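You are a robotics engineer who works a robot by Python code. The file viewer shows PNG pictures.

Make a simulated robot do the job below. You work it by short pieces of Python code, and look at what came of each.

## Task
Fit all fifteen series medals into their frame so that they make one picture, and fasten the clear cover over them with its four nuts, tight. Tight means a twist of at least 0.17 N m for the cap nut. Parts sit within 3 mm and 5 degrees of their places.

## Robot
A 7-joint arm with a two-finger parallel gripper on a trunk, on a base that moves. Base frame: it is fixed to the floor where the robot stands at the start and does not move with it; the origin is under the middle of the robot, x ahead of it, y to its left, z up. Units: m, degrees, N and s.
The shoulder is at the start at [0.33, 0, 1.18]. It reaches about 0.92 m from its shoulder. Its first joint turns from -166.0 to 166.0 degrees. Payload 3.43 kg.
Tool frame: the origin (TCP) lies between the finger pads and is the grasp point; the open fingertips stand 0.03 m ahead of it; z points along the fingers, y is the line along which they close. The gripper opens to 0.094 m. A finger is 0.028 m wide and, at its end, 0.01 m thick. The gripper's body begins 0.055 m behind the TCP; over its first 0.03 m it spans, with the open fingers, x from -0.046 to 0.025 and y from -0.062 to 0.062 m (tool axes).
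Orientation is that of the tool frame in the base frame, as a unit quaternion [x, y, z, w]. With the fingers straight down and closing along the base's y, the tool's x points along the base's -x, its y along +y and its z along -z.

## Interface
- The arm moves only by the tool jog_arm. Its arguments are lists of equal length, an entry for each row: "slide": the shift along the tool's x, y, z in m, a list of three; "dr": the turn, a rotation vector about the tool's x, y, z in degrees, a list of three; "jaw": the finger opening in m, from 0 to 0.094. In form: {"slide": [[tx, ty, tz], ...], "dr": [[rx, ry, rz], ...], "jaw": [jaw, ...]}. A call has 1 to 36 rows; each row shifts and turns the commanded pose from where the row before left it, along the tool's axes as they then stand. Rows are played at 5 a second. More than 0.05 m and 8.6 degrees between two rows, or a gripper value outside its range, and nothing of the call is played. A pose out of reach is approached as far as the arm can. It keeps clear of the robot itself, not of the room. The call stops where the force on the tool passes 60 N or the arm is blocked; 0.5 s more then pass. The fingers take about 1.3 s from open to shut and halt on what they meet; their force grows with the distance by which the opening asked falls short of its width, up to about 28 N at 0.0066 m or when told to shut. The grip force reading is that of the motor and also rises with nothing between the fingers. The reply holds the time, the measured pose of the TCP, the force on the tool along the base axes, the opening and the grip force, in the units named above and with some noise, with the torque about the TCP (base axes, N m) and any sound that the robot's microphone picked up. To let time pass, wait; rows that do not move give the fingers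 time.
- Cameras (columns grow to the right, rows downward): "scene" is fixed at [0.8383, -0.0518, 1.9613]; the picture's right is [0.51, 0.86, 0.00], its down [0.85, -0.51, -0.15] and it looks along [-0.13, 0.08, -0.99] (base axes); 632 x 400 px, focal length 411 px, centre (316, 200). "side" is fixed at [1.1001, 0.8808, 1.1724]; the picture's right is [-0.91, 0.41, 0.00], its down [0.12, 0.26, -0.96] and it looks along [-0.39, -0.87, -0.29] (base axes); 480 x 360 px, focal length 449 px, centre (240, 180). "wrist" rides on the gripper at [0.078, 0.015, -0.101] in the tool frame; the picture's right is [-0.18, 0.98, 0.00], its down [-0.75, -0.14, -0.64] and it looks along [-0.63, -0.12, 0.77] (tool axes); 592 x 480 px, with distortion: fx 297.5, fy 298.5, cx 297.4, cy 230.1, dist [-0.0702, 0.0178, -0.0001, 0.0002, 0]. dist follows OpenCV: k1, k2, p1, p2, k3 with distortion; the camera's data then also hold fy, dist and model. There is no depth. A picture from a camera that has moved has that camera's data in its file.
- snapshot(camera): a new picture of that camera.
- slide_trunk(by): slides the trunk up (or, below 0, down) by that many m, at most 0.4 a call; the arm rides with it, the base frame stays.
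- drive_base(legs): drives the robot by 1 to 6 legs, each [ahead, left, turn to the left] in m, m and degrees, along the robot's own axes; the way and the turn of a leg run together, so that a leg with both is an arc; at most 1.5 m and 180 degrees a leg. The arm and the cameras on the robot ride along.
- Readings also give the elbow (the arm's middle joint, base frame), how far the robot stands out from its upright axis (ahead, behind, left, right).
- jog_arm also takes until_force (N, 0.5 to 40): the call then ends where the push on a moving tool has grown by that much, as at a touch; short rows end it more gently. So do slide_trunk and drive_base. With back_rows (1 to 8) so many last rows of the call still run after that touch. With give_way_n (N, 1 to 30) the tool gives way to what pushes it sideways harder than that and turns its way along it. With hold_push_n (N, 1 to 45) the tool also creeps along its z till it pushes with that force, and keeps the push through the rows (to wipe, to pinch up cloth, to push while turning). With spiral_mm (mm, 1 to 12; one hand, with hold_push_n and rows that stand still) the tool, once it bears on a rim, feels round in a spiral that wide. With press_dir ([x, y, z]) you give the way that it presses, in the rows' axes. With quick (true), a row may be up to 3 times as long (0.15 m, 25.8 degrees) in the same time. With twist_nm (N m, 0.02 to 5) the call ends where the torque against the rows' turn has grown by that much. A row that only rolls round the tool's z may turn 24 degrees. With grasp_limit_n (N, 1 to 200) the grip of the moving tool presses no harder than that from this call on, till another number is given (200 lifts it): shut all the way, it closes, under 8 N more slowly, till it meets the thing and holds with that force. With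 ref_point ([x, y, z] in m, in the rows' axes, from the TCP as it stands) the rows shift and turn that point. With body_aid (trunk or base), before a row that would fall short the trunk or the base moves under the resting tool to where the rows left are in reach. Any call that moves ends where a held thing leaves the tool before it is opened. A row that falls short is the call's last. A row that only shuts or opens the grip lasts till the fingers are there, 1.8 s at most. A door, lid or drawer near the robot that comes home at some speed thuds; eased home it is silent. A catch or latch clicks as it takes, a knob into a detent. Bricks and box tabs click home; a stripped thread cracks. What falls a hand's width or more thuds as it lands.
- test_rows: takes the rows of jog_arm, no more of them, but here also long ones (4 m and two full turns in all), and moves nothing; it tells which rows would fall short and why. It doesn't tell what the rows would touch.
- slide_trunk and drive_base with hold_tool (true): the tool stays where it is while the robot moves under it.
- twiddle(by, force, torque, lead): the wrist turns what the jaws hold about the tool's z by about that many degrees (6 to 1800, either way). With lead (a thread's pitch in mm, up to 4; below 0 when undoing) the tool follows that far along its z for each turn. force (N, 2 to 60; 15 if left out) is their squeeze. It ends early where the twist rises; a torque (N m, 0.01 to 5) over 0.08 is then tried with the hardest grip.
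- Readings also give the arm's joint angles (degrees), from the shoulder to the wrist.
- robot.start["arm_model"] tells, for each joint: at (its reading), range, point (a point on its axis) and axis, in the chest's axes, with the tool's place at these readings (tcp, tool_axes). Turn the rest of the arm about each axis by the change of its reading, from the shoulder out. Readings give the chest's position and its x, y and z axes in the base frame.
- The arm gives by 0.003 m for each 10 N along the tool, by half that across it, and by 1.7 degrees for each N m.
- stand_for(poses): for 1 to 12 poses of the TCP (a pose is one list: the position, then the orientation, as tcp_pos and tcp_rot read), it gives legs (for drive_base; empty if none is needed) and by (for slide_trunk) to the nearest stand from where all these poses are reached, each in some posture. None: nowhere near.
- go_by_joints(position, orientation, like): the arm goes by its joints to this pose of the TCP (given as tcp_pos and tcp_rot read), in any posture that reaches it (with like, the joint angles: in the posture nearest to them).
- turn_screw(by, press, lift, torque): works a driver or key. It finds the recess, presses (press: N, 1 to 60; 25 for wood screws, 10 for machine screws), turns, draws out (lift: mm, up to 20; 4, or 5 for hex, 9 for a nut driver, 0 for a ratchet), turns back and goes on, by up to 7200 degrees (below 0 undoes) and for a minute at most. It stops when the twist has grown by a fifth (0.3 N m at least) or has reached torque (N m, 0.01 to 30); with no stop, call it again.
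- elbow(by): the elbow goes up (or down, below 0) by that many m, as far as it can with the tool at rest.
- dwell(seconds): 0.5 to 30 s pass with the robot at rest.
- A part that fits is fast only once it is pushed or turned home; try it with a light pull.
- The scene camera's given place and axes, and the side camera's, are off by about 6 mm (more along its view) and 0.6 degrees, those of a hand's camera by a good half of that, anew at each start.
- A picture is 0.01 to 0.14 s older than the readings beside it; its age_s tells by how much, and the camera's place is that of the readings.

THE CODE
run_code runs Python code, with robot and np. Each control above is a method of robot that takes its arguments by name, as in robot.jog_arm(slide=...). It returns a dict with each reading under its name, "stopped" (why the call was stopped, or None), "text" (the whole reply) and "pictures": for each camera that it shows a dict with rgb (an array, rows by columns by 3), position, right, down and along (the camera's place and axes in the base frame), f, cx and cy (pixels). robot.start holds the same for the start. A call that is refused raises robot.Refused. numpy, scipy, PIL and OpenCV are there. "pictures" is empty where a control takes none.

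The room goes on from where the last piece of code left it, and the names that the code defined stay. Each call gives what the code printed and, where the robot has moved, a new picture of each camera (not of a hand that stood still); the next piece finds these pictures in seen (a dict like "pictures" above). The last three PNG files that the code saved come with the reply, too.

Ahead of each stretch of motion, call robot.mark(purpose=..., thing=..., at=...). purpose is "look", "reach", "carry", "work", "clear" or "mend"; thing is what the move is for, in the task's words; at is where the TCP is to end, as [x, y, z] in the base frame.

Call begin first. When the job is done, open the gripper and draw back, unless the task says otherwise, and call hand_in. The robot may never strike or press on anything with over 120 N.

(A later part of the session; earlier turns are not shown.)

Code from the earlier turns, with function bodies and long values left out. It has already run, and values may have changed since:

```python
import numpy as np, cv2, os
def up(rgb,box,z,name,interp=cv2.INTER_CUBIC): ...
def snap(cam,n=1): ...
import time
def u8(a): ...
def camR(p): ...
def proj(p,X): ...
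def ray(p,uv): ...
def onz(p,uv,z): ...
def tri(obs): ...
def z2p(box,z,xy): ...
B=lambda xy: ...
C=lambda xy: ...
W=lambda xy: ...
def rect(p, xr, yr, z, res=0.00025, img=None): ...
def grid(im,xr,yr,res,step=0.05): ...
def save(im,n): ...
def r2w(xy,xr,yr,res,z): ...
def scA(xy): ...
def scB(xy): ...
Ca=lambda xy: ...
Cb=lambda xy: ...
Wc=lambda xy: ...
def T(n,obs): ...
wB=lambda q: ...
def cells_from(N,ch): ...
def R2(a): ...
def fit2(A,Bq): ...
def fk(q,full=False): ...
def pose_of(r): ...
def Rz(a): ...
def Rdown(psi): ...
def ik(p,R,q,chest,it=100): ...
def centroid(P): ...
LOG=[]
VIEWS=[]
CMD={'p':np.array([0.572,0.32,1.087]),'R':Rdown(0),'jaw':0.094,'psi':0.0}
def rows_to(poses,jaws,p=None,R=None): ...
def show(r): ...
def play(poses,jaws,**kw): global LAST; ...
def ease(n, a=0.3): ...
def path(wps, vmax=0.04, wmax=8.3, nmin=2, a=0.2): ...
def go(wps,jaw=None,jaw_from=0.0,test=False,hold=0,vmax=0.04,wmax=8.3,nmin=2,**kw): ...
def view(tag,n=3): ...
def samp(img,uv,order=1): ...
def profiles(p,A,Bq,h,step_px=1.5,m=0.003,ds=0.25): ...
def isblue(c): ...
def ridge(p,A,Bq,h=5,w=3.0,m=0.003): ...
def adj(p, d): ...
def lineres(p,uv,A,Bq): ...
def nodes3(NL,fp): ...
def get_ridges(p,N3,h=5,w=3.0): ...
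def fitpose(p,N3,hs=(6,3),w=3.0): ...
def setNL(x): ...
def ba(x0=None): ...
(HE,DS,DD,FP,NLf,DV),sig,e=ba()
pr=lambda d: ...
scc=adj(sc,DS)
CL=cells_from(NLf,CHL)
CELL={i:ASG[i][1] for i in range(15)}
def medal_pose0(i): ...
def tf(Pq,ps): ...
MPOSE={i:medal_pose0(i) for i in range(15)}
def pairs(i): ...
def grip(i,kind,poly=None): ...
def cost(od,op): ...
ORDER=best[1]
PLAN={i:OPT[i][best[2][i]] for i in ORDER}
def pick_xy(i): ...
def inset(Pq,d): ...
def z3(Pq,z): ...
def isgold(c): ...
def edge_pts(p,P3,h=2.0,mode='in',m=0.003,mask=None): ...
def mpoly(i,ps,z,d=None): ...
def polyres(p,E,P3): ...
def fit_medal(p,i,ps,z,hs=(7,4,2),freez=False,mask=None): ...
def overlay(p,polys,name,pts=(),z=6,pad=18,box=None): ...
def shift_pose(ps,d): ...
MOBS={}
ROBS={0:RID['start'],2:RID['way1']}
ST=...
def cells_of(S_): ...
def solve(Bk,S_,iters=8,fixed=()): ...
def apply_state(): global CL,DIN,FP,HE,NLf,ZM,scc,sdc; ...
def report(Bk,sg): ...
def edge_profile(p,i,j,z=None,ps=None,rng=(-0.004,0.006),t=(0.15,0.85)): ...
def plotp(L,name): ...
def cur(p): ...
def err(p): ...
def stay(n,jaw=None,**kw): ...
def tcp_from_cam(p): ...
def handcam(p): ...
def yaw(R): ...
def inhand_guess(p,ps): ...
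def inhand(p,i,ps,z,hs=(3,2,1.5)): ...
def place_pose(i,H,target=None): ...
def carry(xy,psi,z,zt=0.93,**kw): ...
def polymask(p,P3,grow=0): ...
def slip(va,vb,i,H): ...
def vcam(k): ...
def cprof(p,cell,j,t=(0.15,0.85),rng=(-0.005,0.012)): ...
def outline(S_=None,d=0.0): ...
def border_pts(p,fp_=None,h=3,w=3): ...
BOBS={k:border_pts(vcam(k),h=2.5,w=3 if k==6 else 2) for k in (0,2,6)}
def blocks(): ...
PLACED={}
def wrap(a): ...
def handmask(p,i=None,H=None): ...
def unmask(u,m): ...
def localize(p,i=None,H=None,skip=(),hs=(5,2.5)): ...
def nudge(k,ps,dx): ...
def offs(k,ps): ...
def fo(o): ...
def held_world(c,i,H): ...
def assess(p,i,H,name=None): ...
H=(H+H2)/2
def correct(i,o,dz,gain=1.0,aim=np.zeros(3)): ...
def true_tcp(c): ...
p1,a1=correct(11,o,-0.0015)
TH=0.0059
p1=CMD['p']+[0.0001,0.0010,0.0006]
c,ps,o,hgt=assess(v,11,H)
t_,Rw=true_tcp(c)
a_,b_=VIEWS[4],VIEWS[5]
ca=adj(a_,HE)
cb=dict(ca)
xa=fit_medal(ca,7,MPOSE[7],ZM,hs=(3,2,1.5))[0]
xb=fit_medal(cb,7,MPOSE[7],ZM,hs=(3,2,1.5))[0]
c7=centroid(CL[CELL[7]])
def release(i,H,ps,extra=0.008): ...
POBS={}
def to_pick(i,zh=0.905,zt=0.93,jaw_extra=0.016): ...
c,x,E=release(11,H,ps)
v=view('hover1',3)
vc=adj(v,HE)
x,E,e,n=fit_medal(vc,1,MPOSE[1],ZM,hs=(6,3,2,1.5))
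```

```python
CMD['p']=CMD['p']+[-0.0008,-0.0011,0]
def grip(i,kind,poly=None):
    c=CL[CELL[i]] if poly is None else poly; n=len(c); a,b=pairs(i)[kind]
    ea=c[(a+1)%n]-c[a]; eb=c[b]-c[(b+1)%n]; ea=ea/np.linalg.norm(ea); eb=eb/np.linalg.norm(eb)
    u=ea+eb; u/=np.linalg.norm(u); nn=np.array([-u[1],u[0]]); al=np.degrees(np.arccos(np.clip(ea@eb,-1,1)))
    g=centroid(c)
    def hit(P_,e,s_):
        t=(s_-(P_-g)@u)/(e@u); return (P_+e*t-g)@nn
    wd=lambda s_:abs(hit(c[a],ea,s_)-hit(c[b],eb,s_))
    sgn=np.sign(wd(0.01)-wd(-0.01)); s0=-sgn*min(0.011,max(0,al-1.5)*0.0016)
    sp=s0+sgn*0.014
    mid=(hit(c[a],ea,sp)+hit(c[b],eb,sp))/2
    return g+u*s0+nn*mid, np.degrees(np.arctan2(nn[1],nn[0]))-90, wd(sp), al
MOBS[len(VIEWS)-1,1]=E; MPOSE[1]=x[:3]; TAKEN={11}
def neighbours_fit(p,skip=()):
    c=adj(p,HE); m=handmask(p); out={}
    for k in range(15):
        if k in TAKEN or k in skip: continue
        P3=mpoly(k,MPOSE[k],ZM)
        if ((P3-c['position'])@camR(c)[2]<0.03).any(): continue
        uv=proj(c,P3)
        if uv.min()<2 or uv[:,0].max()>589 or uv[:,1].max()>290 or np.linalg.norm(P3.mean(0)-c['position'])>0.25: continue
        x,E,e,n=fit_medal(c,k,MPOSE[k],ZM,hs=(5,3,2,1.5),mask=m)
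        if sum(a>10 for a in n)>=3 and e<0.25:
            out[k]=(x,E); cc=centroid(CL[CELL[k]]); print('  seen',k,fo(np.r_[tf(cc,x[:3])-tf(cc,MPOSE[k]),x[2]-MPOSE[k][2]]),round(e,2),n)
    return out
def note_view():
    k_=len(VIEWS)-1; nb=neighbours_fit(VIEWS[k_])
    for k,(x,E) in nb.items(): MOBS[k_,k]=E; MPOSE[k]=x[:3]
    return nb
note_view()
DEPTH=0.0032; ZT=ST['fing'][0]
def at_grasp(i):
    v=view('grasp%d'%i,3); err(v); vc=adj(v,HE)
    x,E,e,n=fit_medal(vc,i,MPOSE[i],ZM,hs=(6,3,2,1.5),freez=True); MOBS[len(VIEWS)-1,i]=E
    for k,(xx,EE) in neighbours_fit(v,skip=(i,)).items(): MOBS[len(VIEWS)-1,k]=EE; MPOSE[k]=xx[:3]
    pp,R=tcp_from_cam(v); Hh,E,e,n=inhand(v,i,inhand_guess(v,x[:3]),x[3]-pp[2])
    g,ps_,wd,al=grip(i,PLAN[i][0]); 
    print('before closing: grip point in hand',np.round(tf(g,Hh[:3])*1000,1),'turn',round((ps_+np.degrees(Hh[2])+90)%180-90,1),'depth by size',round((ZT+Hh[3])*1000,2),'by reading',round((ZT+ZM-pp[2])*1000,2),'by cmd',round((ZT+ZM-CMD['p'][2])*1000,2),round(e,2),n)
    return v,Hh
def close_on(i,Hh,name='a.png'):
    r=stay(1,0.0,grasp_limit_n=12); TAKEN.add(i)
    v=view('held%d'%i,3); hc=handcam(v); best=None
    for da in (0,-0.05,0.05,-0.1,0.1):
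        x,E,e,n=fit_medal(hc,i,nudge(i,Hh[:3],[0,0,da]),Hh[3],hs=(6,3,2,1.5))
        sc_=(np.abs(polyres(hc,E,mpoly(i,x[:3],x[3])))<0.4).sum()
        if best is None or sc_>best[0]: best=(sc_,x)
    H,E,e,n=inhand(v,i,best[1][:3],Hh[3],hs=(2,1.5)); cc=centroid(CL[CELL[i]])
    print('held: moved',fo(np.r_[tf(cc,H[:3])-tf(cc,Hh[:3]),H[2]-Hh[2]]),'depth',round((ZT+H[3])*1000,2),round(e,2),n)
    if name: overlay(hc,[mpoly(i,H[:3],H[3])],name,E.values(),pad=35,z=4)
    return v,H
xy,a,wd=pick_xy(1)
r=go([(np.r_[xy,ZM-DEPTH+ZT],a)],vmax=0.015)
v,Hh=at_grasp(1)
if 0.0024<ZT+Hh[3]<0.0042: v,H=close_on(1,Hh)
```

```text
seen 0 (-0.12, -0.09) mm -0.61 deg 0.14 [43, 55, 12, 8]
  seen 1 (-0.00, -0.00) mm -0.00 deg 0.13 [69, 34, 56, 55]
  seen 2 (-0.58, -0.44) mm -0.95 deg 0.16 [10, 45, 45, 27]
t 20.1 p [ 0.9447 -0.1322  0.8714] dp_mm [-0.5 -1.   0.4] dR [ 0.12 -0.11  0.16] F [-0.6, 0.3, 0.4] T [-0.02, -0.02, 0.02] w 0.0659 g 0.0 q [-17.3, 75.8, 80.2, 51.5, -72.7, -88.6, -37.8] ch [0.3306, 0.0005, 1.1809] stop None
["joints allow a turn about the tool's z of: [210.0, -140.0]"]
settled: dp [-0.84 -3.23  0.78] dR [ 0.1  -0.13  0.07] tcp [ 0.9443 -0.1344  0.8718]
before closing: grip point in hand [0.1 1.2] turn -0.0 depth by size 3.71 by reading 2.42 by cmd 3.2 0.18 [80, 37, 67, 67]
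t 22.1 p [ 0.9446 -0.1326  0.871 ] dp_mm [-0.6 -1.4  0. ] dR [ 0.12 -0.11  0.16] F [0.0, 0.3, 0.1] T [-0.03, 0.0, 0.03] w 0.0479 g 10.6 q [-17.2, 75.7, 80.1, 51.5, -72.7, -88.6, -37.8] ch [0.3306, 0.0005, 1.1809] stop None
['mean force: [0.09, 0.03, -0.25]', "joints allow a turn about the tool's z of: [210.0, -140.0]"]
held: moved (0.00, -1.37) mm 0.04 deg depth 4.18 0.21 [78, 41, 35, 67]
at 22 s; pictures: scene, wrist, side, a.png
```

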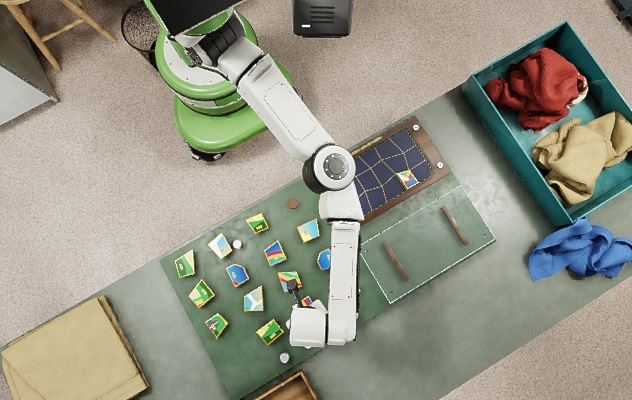

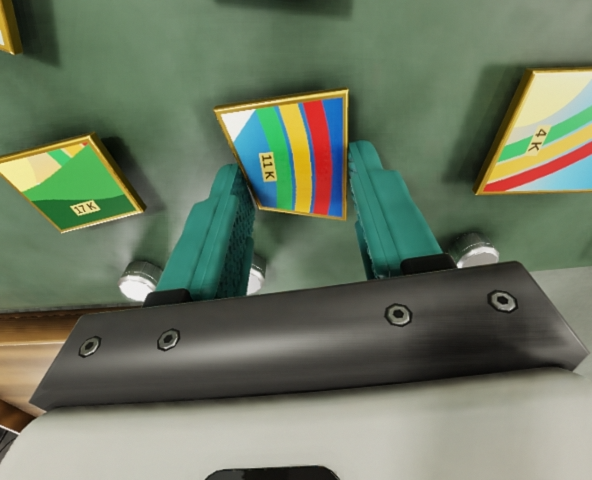

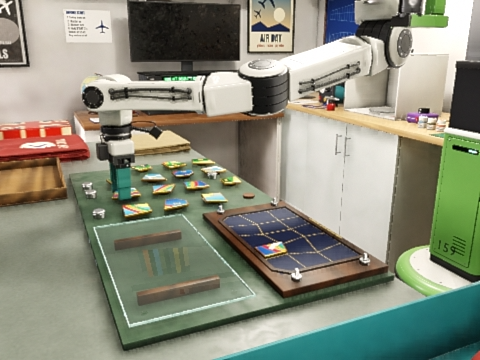

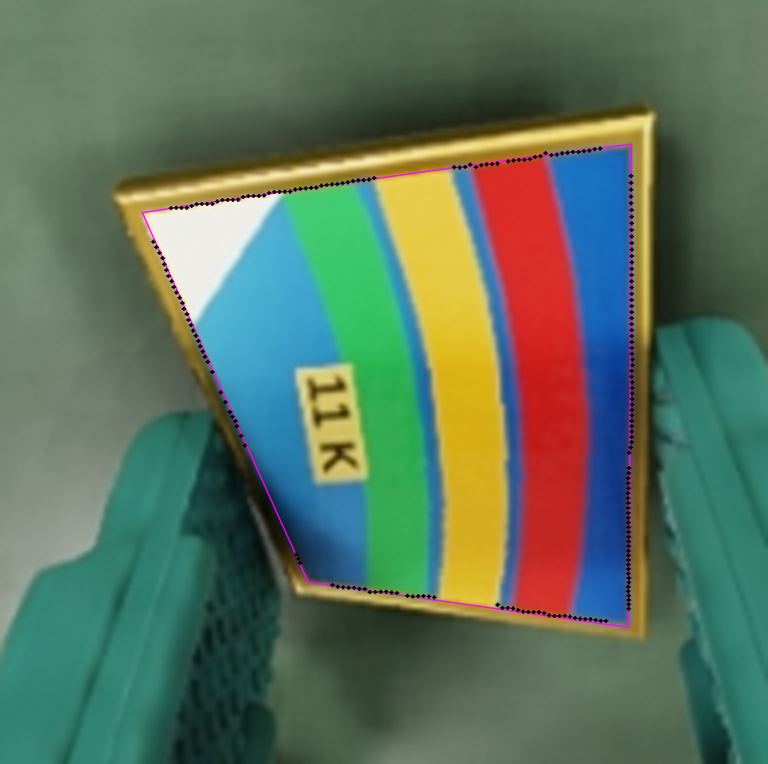

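```python
def to_cell(i,H,name='a.png'):
    xy,psi=place_pose(i,H); zp=FP[3]+TH-H[3]
    robot.mark(purpose='carry',thing='medal %d'%i,at=[float(xy[0]),float(xy[1]),float(zp+0.003)])
    vh=VIEWS[-1]
    r=carry(xy,psi,zp+0.0105,vmax=0.036)
    v=view('over%d'%i,4); err(v); print('slip',slip(vh,v,i,H))
    H2,E,e,n=inhand(v,i,H[:3],H[3],hs=(2,1.5)); cc=centroid(CL[CELL[i]])
    print('in hand now',fo(np.r_[tf(cc,H2[:3])-tf(cc,H[:3]),H2[2]-H[2]]),'depth',round((ZT+H2[3])*1000,2),round(e,2),n)
    return v,H2
v,H2=to_cell(1,H)
c,ps,o,hgt=assess(v,1,H2,'a.png')
```

```text
t 25.7 p [0.7763 0.2248 0.8866] dp_mm [ 0.9 -1.   0.3] dR [-0.09  0.08  0.06] F [-0.7, 0.3, -0.6] T [-0.02, -0.02, -0.03] w 0.0479 g 10.2 q [-73.9, 77.9, 89.6, 89.1, -78.0, -90.2, 69.0] ch [0.3299, 0.0006, 1.1759] stop None
["joints allow a turn about the tool's z of: [100.0, -250.0]"]
settled: dp [1.78 0.09 0.69] dR [-0.16 -0.03  0.01] tcp [0.7771 0.2259 0.887 ]
slip (0.985, [[-0.08, -0.1], [0.03, -0.1], [0.02, -0.03], [-0.06, 0.01]])
in hand now (0.19, -0.05) mm 0.04 deg depth 3.72 0.16 [80, 33, 26, 61]
loc (array([-0.22,  0.6 ,  1.68]), array([ 0.03,  0.02, -0.09])) 444 264 {11: '(0.06, -0.05) mm -0.02 deg'} 0.11
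 held medal off (1.43, -1.62) mm 0.13 deg bottom above floor [9.7  9.84 9.81 9.7 ]
at 26 s; pictures: scene, wrist, side, a.png
```

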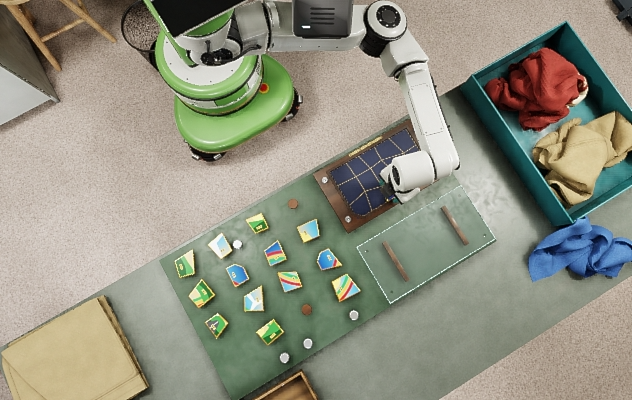

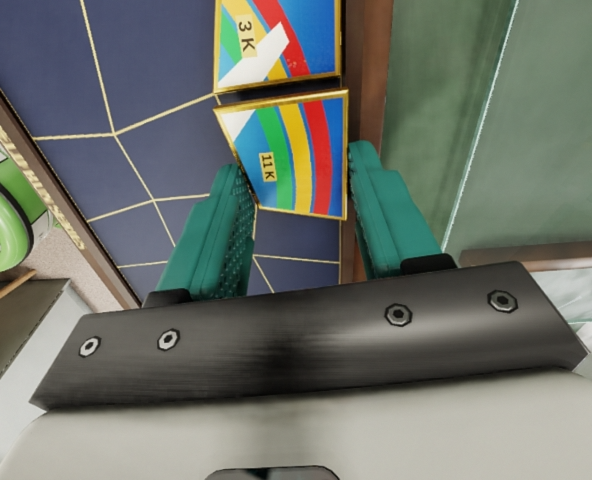

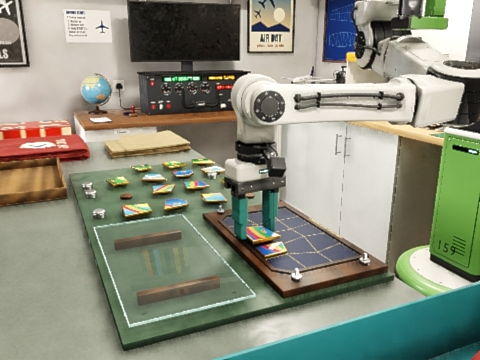

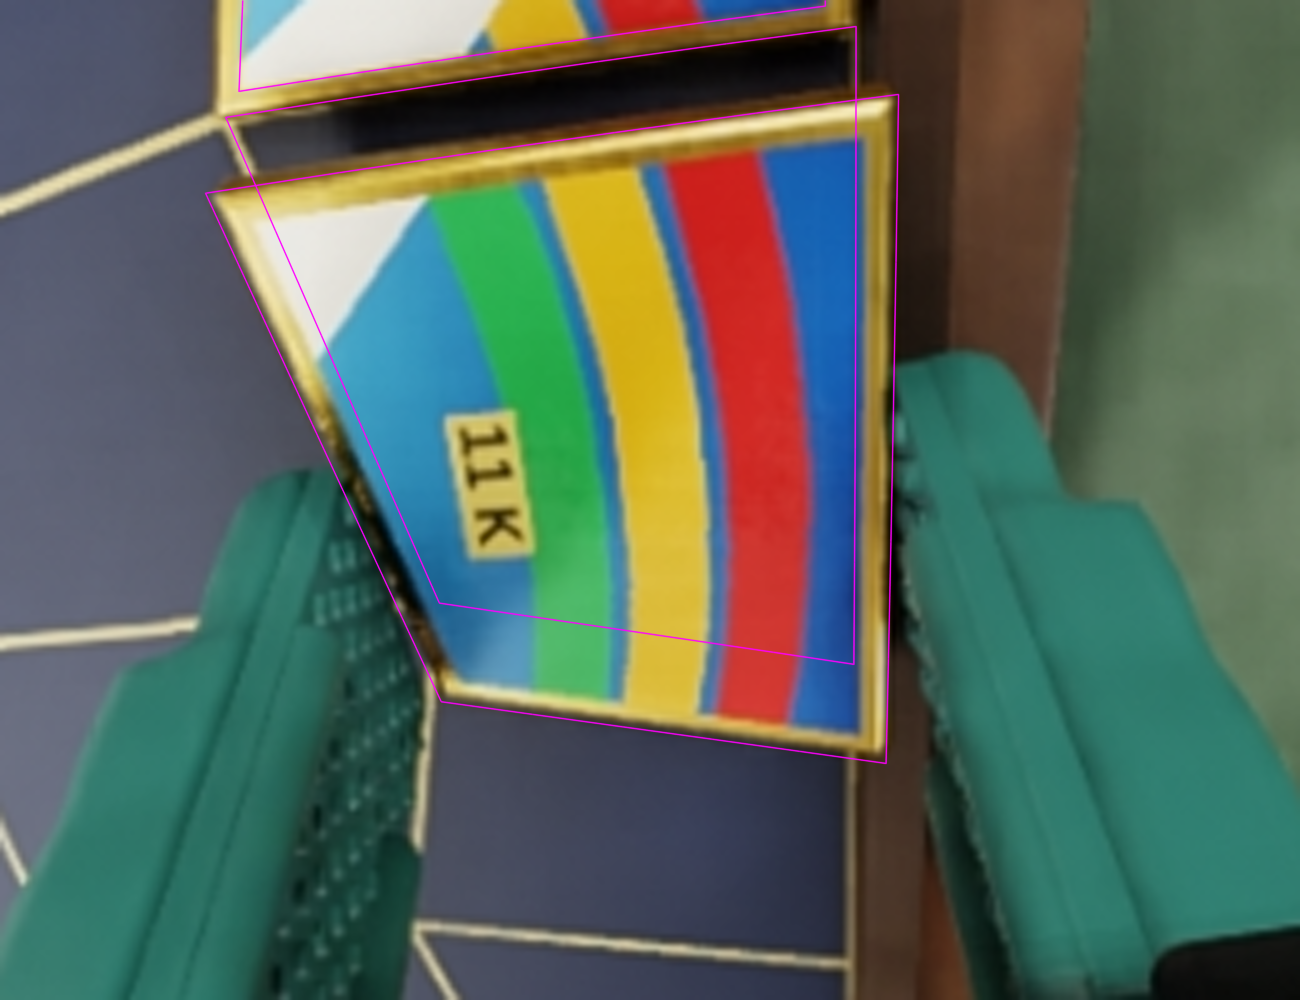

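```python
_RC={}
def lineres(p,uv,A,Bq):
    k=id(uv); e=_RC.get(k)
    if e is None or e[0] is not uv:
        q=dict(p); q['right'],q['down'],q['along']=np.eye(3); e=(uv,ray(q,uv)); _RC[k]=e
        if len(_RC)>20000: _RC.clear()
    a=A-p['position']; b=Bq-p['position']
    n=np.array([a[1]*b[2]-a[2]*b[1],a[2]*b[0]-a[0]*b[2],a[0]*b[1]-a[1]*b[0]]); n=camR(p)@n
    return e[1]@n*(p['f']/np.sqrt(n@n))
def camR(p):
    R=p.get('_R')
    if R is not None and R[0] is p['right']: return R[1]
    U,_,Vt=np.linalg.svd(np.array([p['right'],p['down'],p['along']],float)); M_=U@Vt; p['_R']=(p['right'],M_); return M_
def adj(p,d):
    q=dict(p); R=camR(p); q['position']=p['position']+R.T@d[:3]
    Rn=cv2.Rodrigues(np.asarray(d[3:6],float))[0].T@R; q['right'],q['down'],q['along']=Rn; q['_R']=(q['right'],Rn); return q
_CC={}
def cells_of(S_):
    key=S_['nl'].tobytes()+S_['ch'].tobytes()
    if key not in _CC:
        if len(_CC)>500: _CC.clear()
        c=S_['ch'][0]; _CC[key]=cells_from(setNL(S_['nl']),np.array([[0.075-c,0.125],[0.075,0.125-c],[0.075,-0.125+c],[0.075-c,-0.125]]))
    return _CC[key]
_IC={}
_inset=inset
def inset(Pq,d):
    key=(Pq.tobytes(),np.asarray(d,float).tobytes())
    if key not in _IC:
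        if len(_IC)>20000: _IC.clear()
        _IC[key]=_inset(Pq,d)
    return _IC[key]
PL_OBS={}  # (view,medal,epoch)->edges
EPOCH={i:0 for i in range(15)}
ST['th']=np.array([TH])
def add_frame_view(k,info,extra={}):
    ROBS[k]=info['Rg']; BOBS[k]=info['Bo']; ST['v%d'%k]=info['d'].copy()
    for i,E in {**info['Ms'],**extra}.items():
        PL_OBS[k,i,EPOCH[i]]=E; ST.setdefault('p%d_%d'%(i,EPOCH[i]),PLACED[i].copy())
_blocks2=blocks
def blocks():
    Bk=[b for b in _blocks2() if not(b[2].startswith('ridge') and sum(len(u) for u in ROBS[int(b[2][5:])].values())==0)]
    for (k,i,ep),E in PL_OBS.items():
        key='p%d_%d'%(i,ep)
        def f(S_,k=k,i=i,E=E,key=key):
            p=adj(adj(VIEWS[k],S_['v%d'%k]),S_['he'])
            return polyres(p,E,z3(tf(inset(cells_of(S_)[CELL[i]],S_['din'][0]),S_[key]),S_['fp'][3]+S_['th'][0]))/0.9
        Bk.append((f,['v%d'%k,'he','nl','ch','din','th','fp',key],'pl%d_%d'%(k,i)))
    Bk.append((lambda S_:(S_['th']-0.006)/0.0003,['th'],'Pth'))
    Bk.append((lambda S_:(S_['fing'][:1]-0.0265)/0.00005,['fing'],'Pgauge'))
    return Bk
def run_ba(iters=4,quiet=False):
    global TH,ZT
    t0=time.time(); Bk=blocks(); sg=solve(Bk,ST,iters); apply_state(); TH=ST['th'][0]; ZT=ST['fing'][0]
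    print('BA %.0fs'%(time.time()-t0),'he',pr(HE),{k:(np.round(ST[k]*1000,2).tolist(),np.round(sg[k]*1000,2).tolist()) for k in('fp','zm','din','th','ch','bo')})
    return sg
VS=(0.0007,0.001)
for k,(c_,info,ex) in POBS.items(): add_frame_view(k,info,ex)
c,info=localize(v,1,H2); add_frame_view(len(VIEWS)-1,info)
nl0=ST['nl'].copy(); sg=run_ba(6); print(np.round((ST['nl']-nl0)*1000,2)); PLACED[11]=ST['p11_0'].copy(); print(fo(offs(11,PLACED[11])))
for k,p in enumerate(VIEWS):
    if p['tag'].startswith('grasp'):
        t_,Rw=true_tcp(vcam(k)); print(p['tag'],'depth by BA',(ZT+ZM-t_[2])*1000,np.round((t_-p['cmd']['p'])*1000,2))
H=inhand(VIEWS[-2],1,H[:3],H[3],hs=(2,1.5))[0]; H2=inhand(VIEWS[-1],1,H[:3],H[3],hs=(2,1.5))[0]; print((ZT+H[3])*1000,(ZT+H2[3])*1000)
c,ps,o,hgt=assess(v,1,H2)
```

```text
BA 3s he (array([-1.91,  1.86,  7.89]), array([0.02, 0.2 , 0.27])) {'fp': ([723.9, 232.61, -0.16, 847.16], [0.35, 0.33, 1.29, 0.64]), 'zm': ([847.37], [0.71]), 'din': ([2.77], [0.04]), 'th': ([5.86], [0.14]), 'ch': ([17.97], [0.09]), 'bo': ([0.22], [0.07])}
[-0.1  -0.33 -0.01 -0.02 -0.13 -0.11 -0.05 -0.1  -0.03 -0.1  -0.02 -0.08
  0.01 -0.09 -0.11 -0.03 -0.08 -0.07 -0.05 -0.09 -0.02 -0.08 -0.01  0.2
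 -0.05 -0.05  0.03 -0.  ]
(-0.45, 0.52) mm 0.19 deg
grasp11 depth by BA 2.8880225380186753 [ 0.8  -0.81  0.01]
grasp1 depth by BA 3.054020690106074 [-0.3  -1.96 -0.16]
3.697212984821282 3.259867313887825
loc (array([0.08, 0.49, 1.28]), array([ 0.03,  0.05, -0.06])) 444 271 {11: '(0.00, -0.02) mm -0.00 deg'} 0.1
 held medal off (1.32, -1.37) mm 0.20 deg bottom above floor [ 9.98 10.12 10.06  9.95]
at 26 s; pictures: none, as the robot has not moved
```

```python
def fix_depth(v,i,H,depth):
    x,E,e,n=fit_medal(handcam(v),i,H[:3],depth-ZT,hs=(2.5,1.5)); return x
def lower(i,H,o,hgt,to,aim=np.zeros(3),name='a.png'):
    p1,a1=correct(i,o,to-hgt,aim=aim); p0=CMD['p'].copy(); dz=p0[2]-p1[2]
    if dz>0.004: poses=[(np.r_[p1[:2],p0[2]-dz*0.35],Rdown(a1)),(np.r_[p1[:2],p0[2]-dz*0.75],Rdown(a1)),(p1,Rdown(a1)),(p1,Rdown(a1))]
    else: poses=[(p1,Rdown(a1))]*3
    vh=VIEWS[-1]; r=play(poses,[0.0]*len(poses)); CMD['psi']=a1
    v=view('low%d'%i,3); print('slip',slip(vh,v,i,H)); c,ps,o,hgt=assess(v,i,H,name)
    print('true-cmd',np.round((true_tcp(c)[0]-CMD['p'])*1000,2))
    return v,c,ps,o,hgt
H=fix_depth(v,1,H2,0.0032); c,ps,o,hgt=assess(v,1,H)
v,c,ps,o,hgt=lower(1,H,o,hgt,0.0039,aim=np.array([0.0,0.0001,0]))
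```

```text
loc (array([0.08, 0.49, 1.28]), array([ 0.03,  0.05, -0.06])) 444 271 {11: '(0.00, -0.02) mm -0.00 deg'} 0.1
 held medal off (1.32, -1.39) mm 0.21 deg bottom above floor [ 9.92 10.06 10.01  9.89]
t 26.6 p [0.7745 0.2263 0.8816] dp_mm [ 0.5 -1.   1.3] dR [-0.16 -0.01  0.44] F [0.0, -0.2, -0.2] T [-0.04, 0.03, -0.02] w 0.0479 g 9.6 q [-74.3, 77.4, 90.0, 89.1, -77.6, -89.9, 69.2] ch [0.33, 0.0006, 1.1759] stop None
["joints allow a turn about the tool's z of: [100.0, -250.0]"]
slip (1.0, [[0.02, 0.01], [0.0, 0.01], [0.0, -0.0], [0.02, -0.01]])
loc (array([-0.08,  0.81,  0.96]), array([-0.04,  0.08,  0.07])) 442 268 {11: '(0.08, -0.00) mm 0.00 deg'} 0.1
 held medal off (-0.22, 0.59) mm 0.29 deg bottom above floor [4.66 4.8  4.73 4.62]
true-cmd [ 1.69 -0.57  0.78]
at 27 s; pictures: scene, wrist, side, a.png
```

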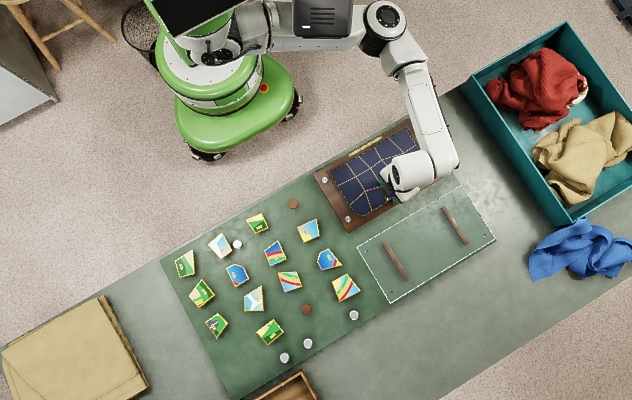

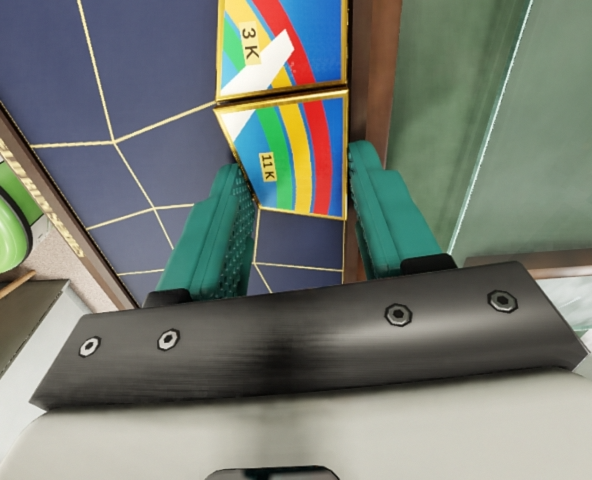

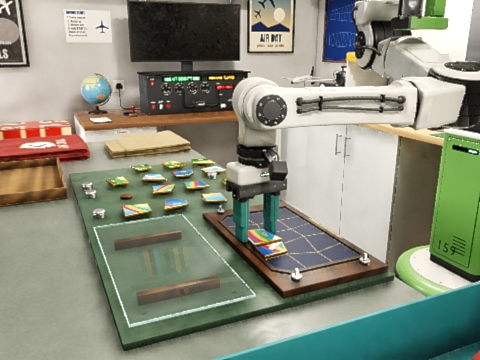

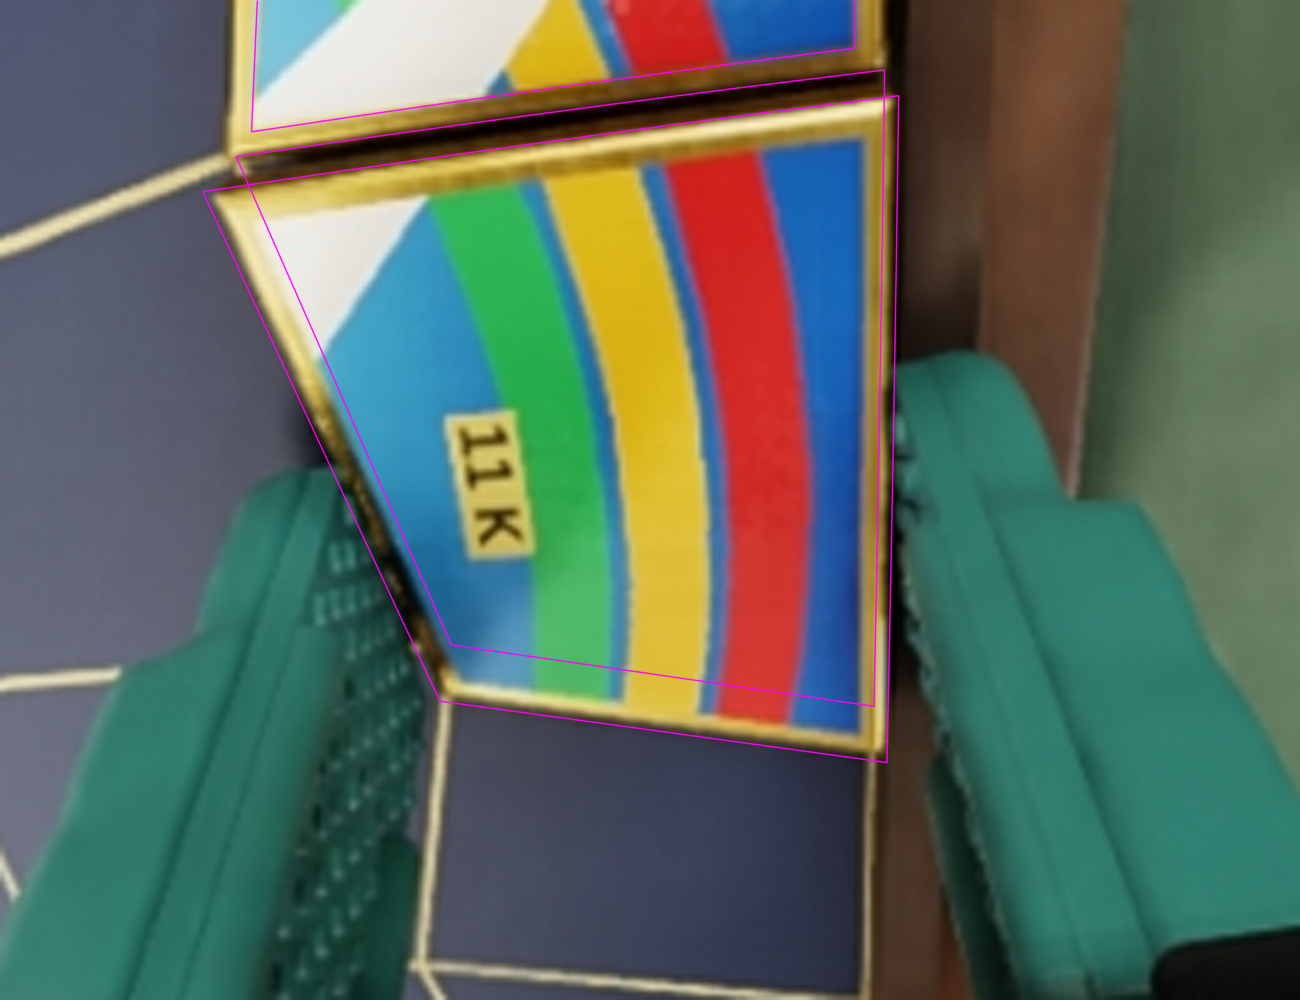

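```python
v,c,ps,o,hgt=lower(1,H,o,hgt,0.0028,aim=np.array([0.0,0.0002,0]),name=None)
if np.abs(o[:2]).max()<0.0007:
    c,x,E=release(1,H,ps); overlay(c,[mpoly(1,x[:3],x[3])],'a.png',E.values(),pad=40)
```

```text
t 27.3 p [0.7761 0.2266 0.8795] dp_mm [ 1.9 -0.4  1.1] dR [-0.08  0.08  0.08] F [0.0, 0.0, -1.0] T [-0.04, -0.02, -0.01] w 0.0479 g 10.7 q [-74.2, 77.3, 90.1, 88.9, -77.5, -89.7, 69.8] ch [0.3299, 0.0006, 1.1759] stop None
['mean force: [0.26, -0.38, -0.89]', "joints allow a turn about the tool's z of: [100.0, -250.0]"]
slip (1.0, [[-0.01, -0.03], [0.01, -0.03], [0.01, -0.02], [-0.0, -0.01]])
loc (array([0.31, 1.58, 0.69]), array([0.04, 0.04, 0.04])) 441 280 {11: '(-0.02, 0.03) mm 0.04 deg'} 0.11
 held medal off (0.06, 0.64) mm -0.19 deg bottom above floor [2.72 2.95 2.86 2.68]
true-cmd [ 1.7  -0.11  0.8 ]
t 28.1 p [0.7763 0.2267 0.8793] dp_mm [ 2.1 -0.3  0.9] dR [-0.16 -0.01  0.08] F [0.4, -0.3, 0.3] T [0.01, -0.03, 0.01] w 0.0557 g 0.0 q [-74.2, 77.3, 90.1, 88.9, -77.4, -89.7, 69.9] ch [0.3299, 0.0006, 1.1759] stop None
['mean force: [0.11, 0.38, -0.22]', "joints allow a turn about the tool's z of: [100.0, -250.0]"]
released: off (-0.04, 1.16) mm -0.09 deg res 0.07 [79, 38, 47, 57] | free z: dz -0.2 0.07
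at 28 s; pictures: scene, wrist, side, a.png
```

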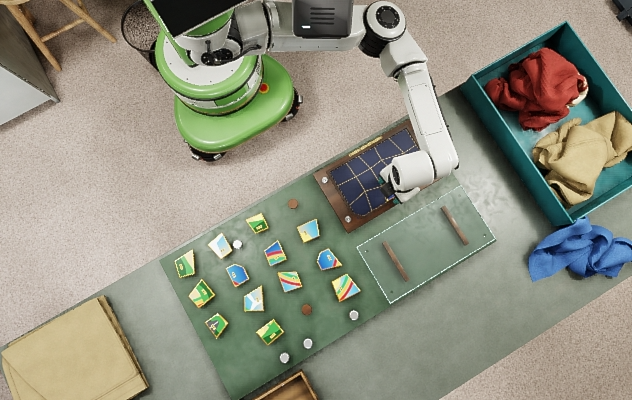

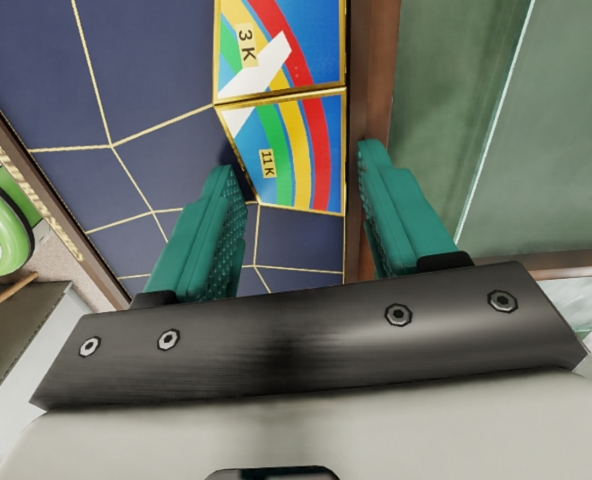

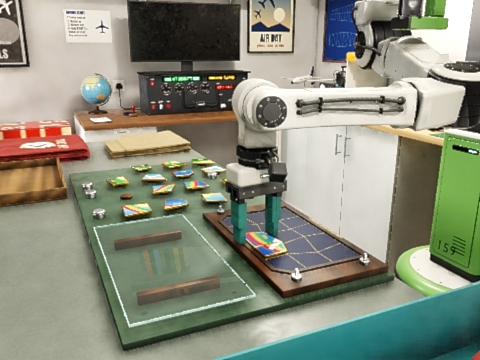

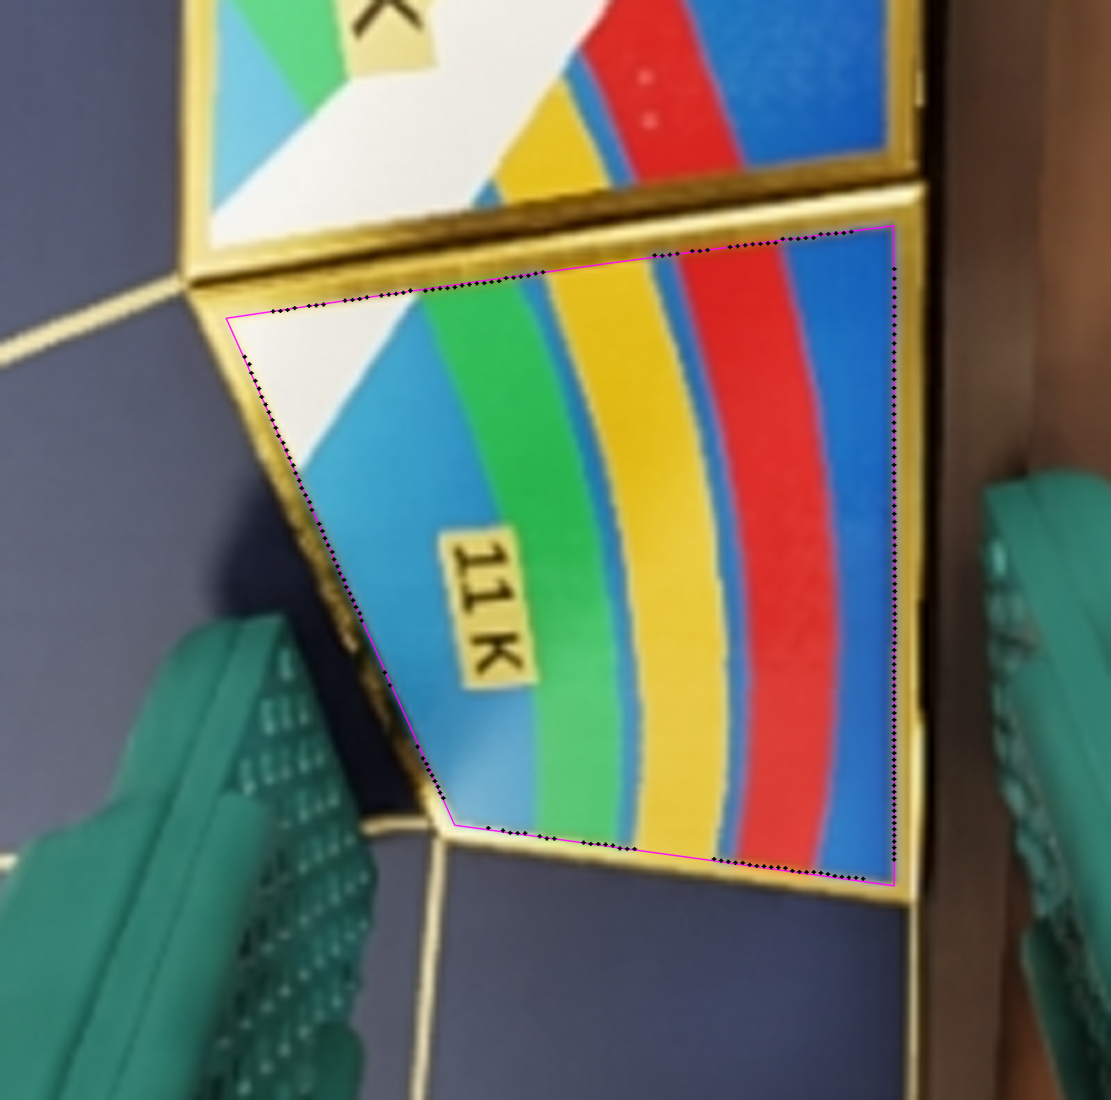

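```python
k=len(VIEWS)-1; c,info,ex=POBS[k]; print({a:fo(b) for a,b in info['dm'].items()},pr(info['d']))
add_frame_view(k,info,ex)
c_,info_=localize(VIEWS[k-1],1,H,skip=(1,)) if False else (None,None)
sg=run_ba(5); PLACED[11]=ST['p11_0'].copy(); PLACED[1]=ST['p1_0'].copy(); print(fo(offs(11,PLACED[11])),fo(offs(1,PLACED[1])))
c=vcam(k); zt=FP[3]+TH
plotp([('m1 e3',edge_profile(c,1,3,zt,PLACED[1],rng=(-0.005,0.005),t=(0.1,0.3))),('m1 e0',edge_profile(c,1,0,zt,PLACED[1],rng=(-0.005,0.005),t=(0.05,0.3))),('m11 e0',edge_profile(c,11,0,zt,PLACED[11],rng=(-0.005,0.005),t=(0.3,0.9))),('m11 e2',edge_profile(c,11,2,zt,PLACED[11],rng=(-0.005,0.005),t=(0.1,0.7))),('m1 e2',edge_profile(c,1,2,zt,PLACED[1],rng=(-0.005,0.005),t=(0.7,0.9)))],'a.png')
up(u8(VIEWS[k]['avg']),(200,60,370,130),8,'b.png',cv2.INTER_LANCZOS4)
```

```text
{11: '(0.02, 0.04) mm -0.03 deg'} (array([0.35, 1.51, 0.68]), array([0.03, 0.04, 0.03]))
BA 3s he (array([-1.92,  1.87,  8.1 ]), array([0.03, 0.21, 0.27])) {'fp': ([723.91, 232.82, -0.2, 846.9], [0.31, 0.32, 1.27, 0.6]), 'zm': ([847.25], [0.67]), 'din': ([2.78], [0.03]), 'th': ([5.81], [0.12]), 'ch': ([18.0], [0.09]), 'bo': ([0.21], [0.06])}
(-0.43, 0.53) mm 0.19 deg (-0.04, 1.15) mm -0.05 deg
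at 28 s; pictures: a.png, b.png
```

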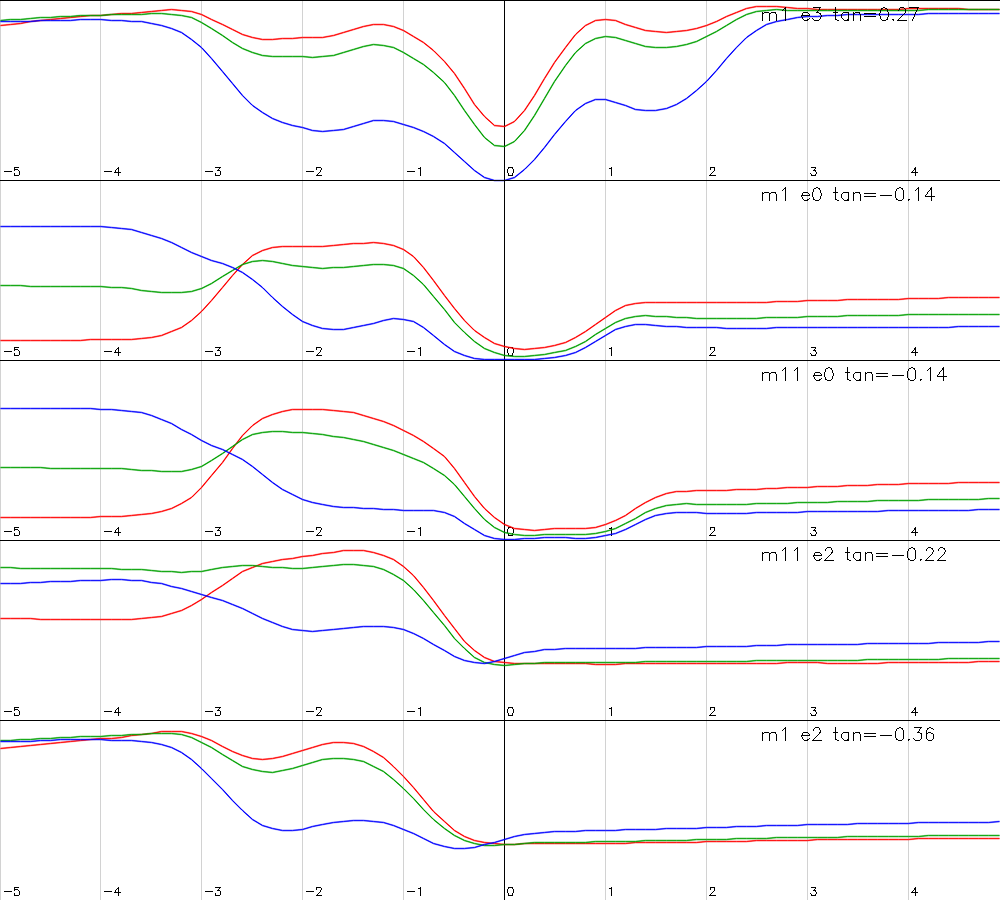

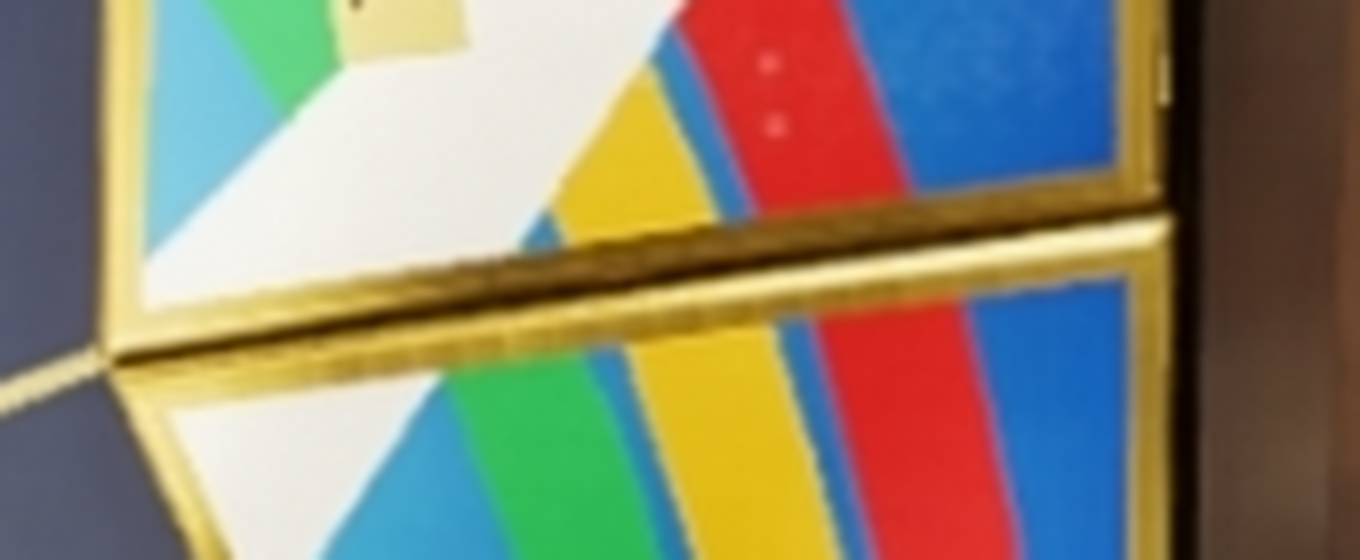

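```python
NUT=[onz(scc,scA(q),0.845)[0][:2] for q in [(264,191),(616,191),(790,193),(697,990)]]; print(np.round(NUT,4))
def pdist(A,Bq):
    cb=(Bq*1000).astype(np.float32); ca=(A*1000).astype(np.float32)
    d=[-cv2.pointPolygonTest(cb,(float(a[0]),float(a[1])),True) for a in ca]+[-cv2.pointPolygonTest(ca,(float(a[0]),float(a[1])),True) for a in cb]
    return min(d)
def fingers(xy,a,w_,t=0.011):
    return [tf(np.array([[-0.014,s_*w_/2],[0.014,s_*w_/2],[0.014,s_*(w_/2+t)],[-0.014,s_*(w_/2+t)]]),np.r_[xy,np.radians(a)]) for s_ in(1,-1)]
circ=np.c_[np.cos(np.arange(16)*np.pi/8),np.sin(np.arange(16)*np.pi/8)]
gone=set(TAKEN)
for i in ORDER[2:]:
    xy,a,wd=pick_xy(i); Fq=fingers(xy,a,wd+0.016)
    ob=[(k,tf(CL[CELL[k]],MPOSE[k])) for k in range(15) if k not in gone and k!=i]+[('nut',n_+0.013*circ) for n_ in NUT]
    print(i,round(wd*1000,1),'self',round(min(pdist(f_,tf(CL[CELL[i]],MPOSE[i])) for f_ in Fq),1),min((round(pdist(f_,q),1),str(k)) for f_ in Fq for k,q in ob)); gone.add(i)
DELTA=0.0004
def gaps(i,o):
    c=CL[CELL[i]]; cc=centroid(c); out=[]
    for j in range(len(c)):
        A,Bq=c[j],c[(j+1)%len(c)]; e=(Bq-A)/np.linalg.norm(Bq-A); n=np.array([-e[1],e[0]])
        if (A-cc)@n<0: n=-n
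        nb=[k for k in range(15) if k!=i and sum(np.linalg.norm(CL[CELL[k]]-q,axis=1).min()<1e-6 for q in(A,Bq))==2]
        for q in (A,Bq):
            disp=lambda oo,c_:oo[:2]+oo[2]*np.array([-(q-c_)[1],(q-c_)[0]])
            own=disp(o,cc)@n
            if not nb: out.append((0.0006-own,'rim'))
            elif nb[0] in PLACED: out.append((2*DELTA-own+disp(offs(nb[0],PLACED[nb[0]]),centroid(CL[CELL[nb[0]]]))@n,nb[0]))
            else: out.append((2*DELTA-own,'free'))
    return out
from scipy.optimize import minimize
def best_aim(i):
    f=lambda x:sum(np.exp(-g/0.0004)*{'rim':0.6,'free':0.5}.get(k,1) for g,k in gaps(i,x*[1e-3,1e-3,1e-2]))
    x=minimize(f,np.zeros(3)).x*[1e-3,1e-3,1e-2]; return x
def release_drift(i):
    c=CL[CELL[i]]; g,ps_,wd,al=grip(i,PLAN[i][0]); u=np.array([np.cos(np.radians(ps_)),np.sin(np.radians(ps_))]); s_=(centroid(c)-g)@u
    return np.r_[np.sign(s_)*u*0.00004*max(0,al-1.5),0]
def sg_(i,o): return [(k,round(g*1000,1)) for g,k in gaps(i,o) if k!='free']
def to_grasp(i,zt=0.93,jaw_extra=0.016):
    xy,a,wd=pick_xy(i); p0=CMD['p']; a0=CMD['psi']; d=np.r_[xy-p0[:2],0]; L=np.linalg.norm(d); f1=min(0.25,0.035/L); zg=ZM-DEPTH+ZT
    robot.mark(purpose='reach',thing='medal %d'%i,at=[float(xy[0]),float(xy[1]),float(zg)])
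    w=[(p0+[0,0,0.014],a0),(np.r_[(p0+d*f1)[:2],zt-0.008],a0+(a-a0)*f1*0.7),(np.r_[(p0+d*0.5)[:2],zt+0.008],(a0+a)/2),(np.r_[(p0+d*(1-f1))[:2],zt-0.004],a-(a-a0)*f1*0.5),(np.r_[xy,zg+0.022],a)]
    Q=path(w,0.038); n=len(Q)
    Q=np.vstack([Q[:-1]]+[np.r_[xy,zg+dz,a] for dz in(0.02,0.011,0.004,0)])
    poses=[(q[:3],Rdown(q[3])) for q in Q]; jaws=[CMD['jaw'] if k<0.3*n else round(wd+jaw_extra,3) for k in range(len(Q))]
    t=robot.test_rows(**rows_to(poses,jaws)); assert 'every row is in reach' in t['text'],t['text']
    r=play(poses,jaws); CMD['psi']=a; return r
def fetch(i):
    to_grasp(i); v,Hh=at_grasp(i); k=len(VIEWS)-1
    sg=run_ba(4); dba=ZT+ZM-true_tcp(vcam(k))[0][2]; dsz=ZT+inhand(v,i,Hh[:3],Hh[3],hs=(2,1.5))[0][3]; dep=0.5*(dba+dsz); print('depth BA %.2f size %.2f'%(dba*1000,dsz*1000))
    return v,Hh,dep
v,Hh,dep=fetch(5)
```

```text
[[ 1.0104 -0.0327]
 [ 1.0111 -0.1733]
 [ 1.0107 -0.2428]
 [ 0.6923 -0.2073]]
5 50.6 self 8.0 (20.7, '9')
9 45.6 self 8.0 (35.3, '10')
0 57.5 self 8.0 (7.0, '3')
8 48.1 self 8.0 (38.8, '4')
4 49.4 self 8.0 (41.1, '3')
6 45.3 self 8.0 (37.6, '10')
14 49.5 self 8.0 (19.1, '10')
12 46.7 self 8.0 (45.1, 'nut')
7 47.3 self 8.0 (20.3, '3')
3 50.2 self 8.0 (143.3, 'nut')
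2 45.4 self 8.0 (20.1, 'nut')
13 57.2 self 8.0 (18.9, 'nut')
10 56.2 self 8.0 (99.7, 'nut')
t 32.2 p [ 0.8417 -0.241   0.871 ] dp_mm [ 0.7 -0.4  0.4] dR [-0.11  0.03 -0.18] F [-0.4, -0.5, -0.6] T [-0.03, 0.0, -0.03] w 0.0666 g 0.0 q [-14.1, 73.8, 83.2, 72.2, -72.5, -91.3, -30.3] ch [0.3308, -0.0002, 1.1799] stop None
["joints allow a turn about the tool's z of: [200.0, -150.0]"]
settled: dp [-0.38  0.47  1.28] dR [-0.1  -0.04 -0.25] tcp [ 0.8406 -0.2401  0.8718]
before closing: grip point in hand [-1.   0.8] turn 0.1 depth by size 2.48 by reading 1.92 by cmd 3.2 0.1 [39, 58, 25, 51]
BA 2s he (array([-1.91,  1.88,  8.12]), array([0.04, 0.21, 0.27])) {'fp': ([723.91, 232.84, -0.31, 846.88], [0.31, 0.32, 1.23, 0.6]), 'zm': ([847.39], [0.65]), 'din': ([2.79], [0.03]), 'th': ([5.82], [0.12]), 'ch': ([18.0], [0.09]), 'bo': ([0.21], [0.06])}
depth BA 2.45 size 2.47
at 32 s; pictures: scene, wrist, side
```

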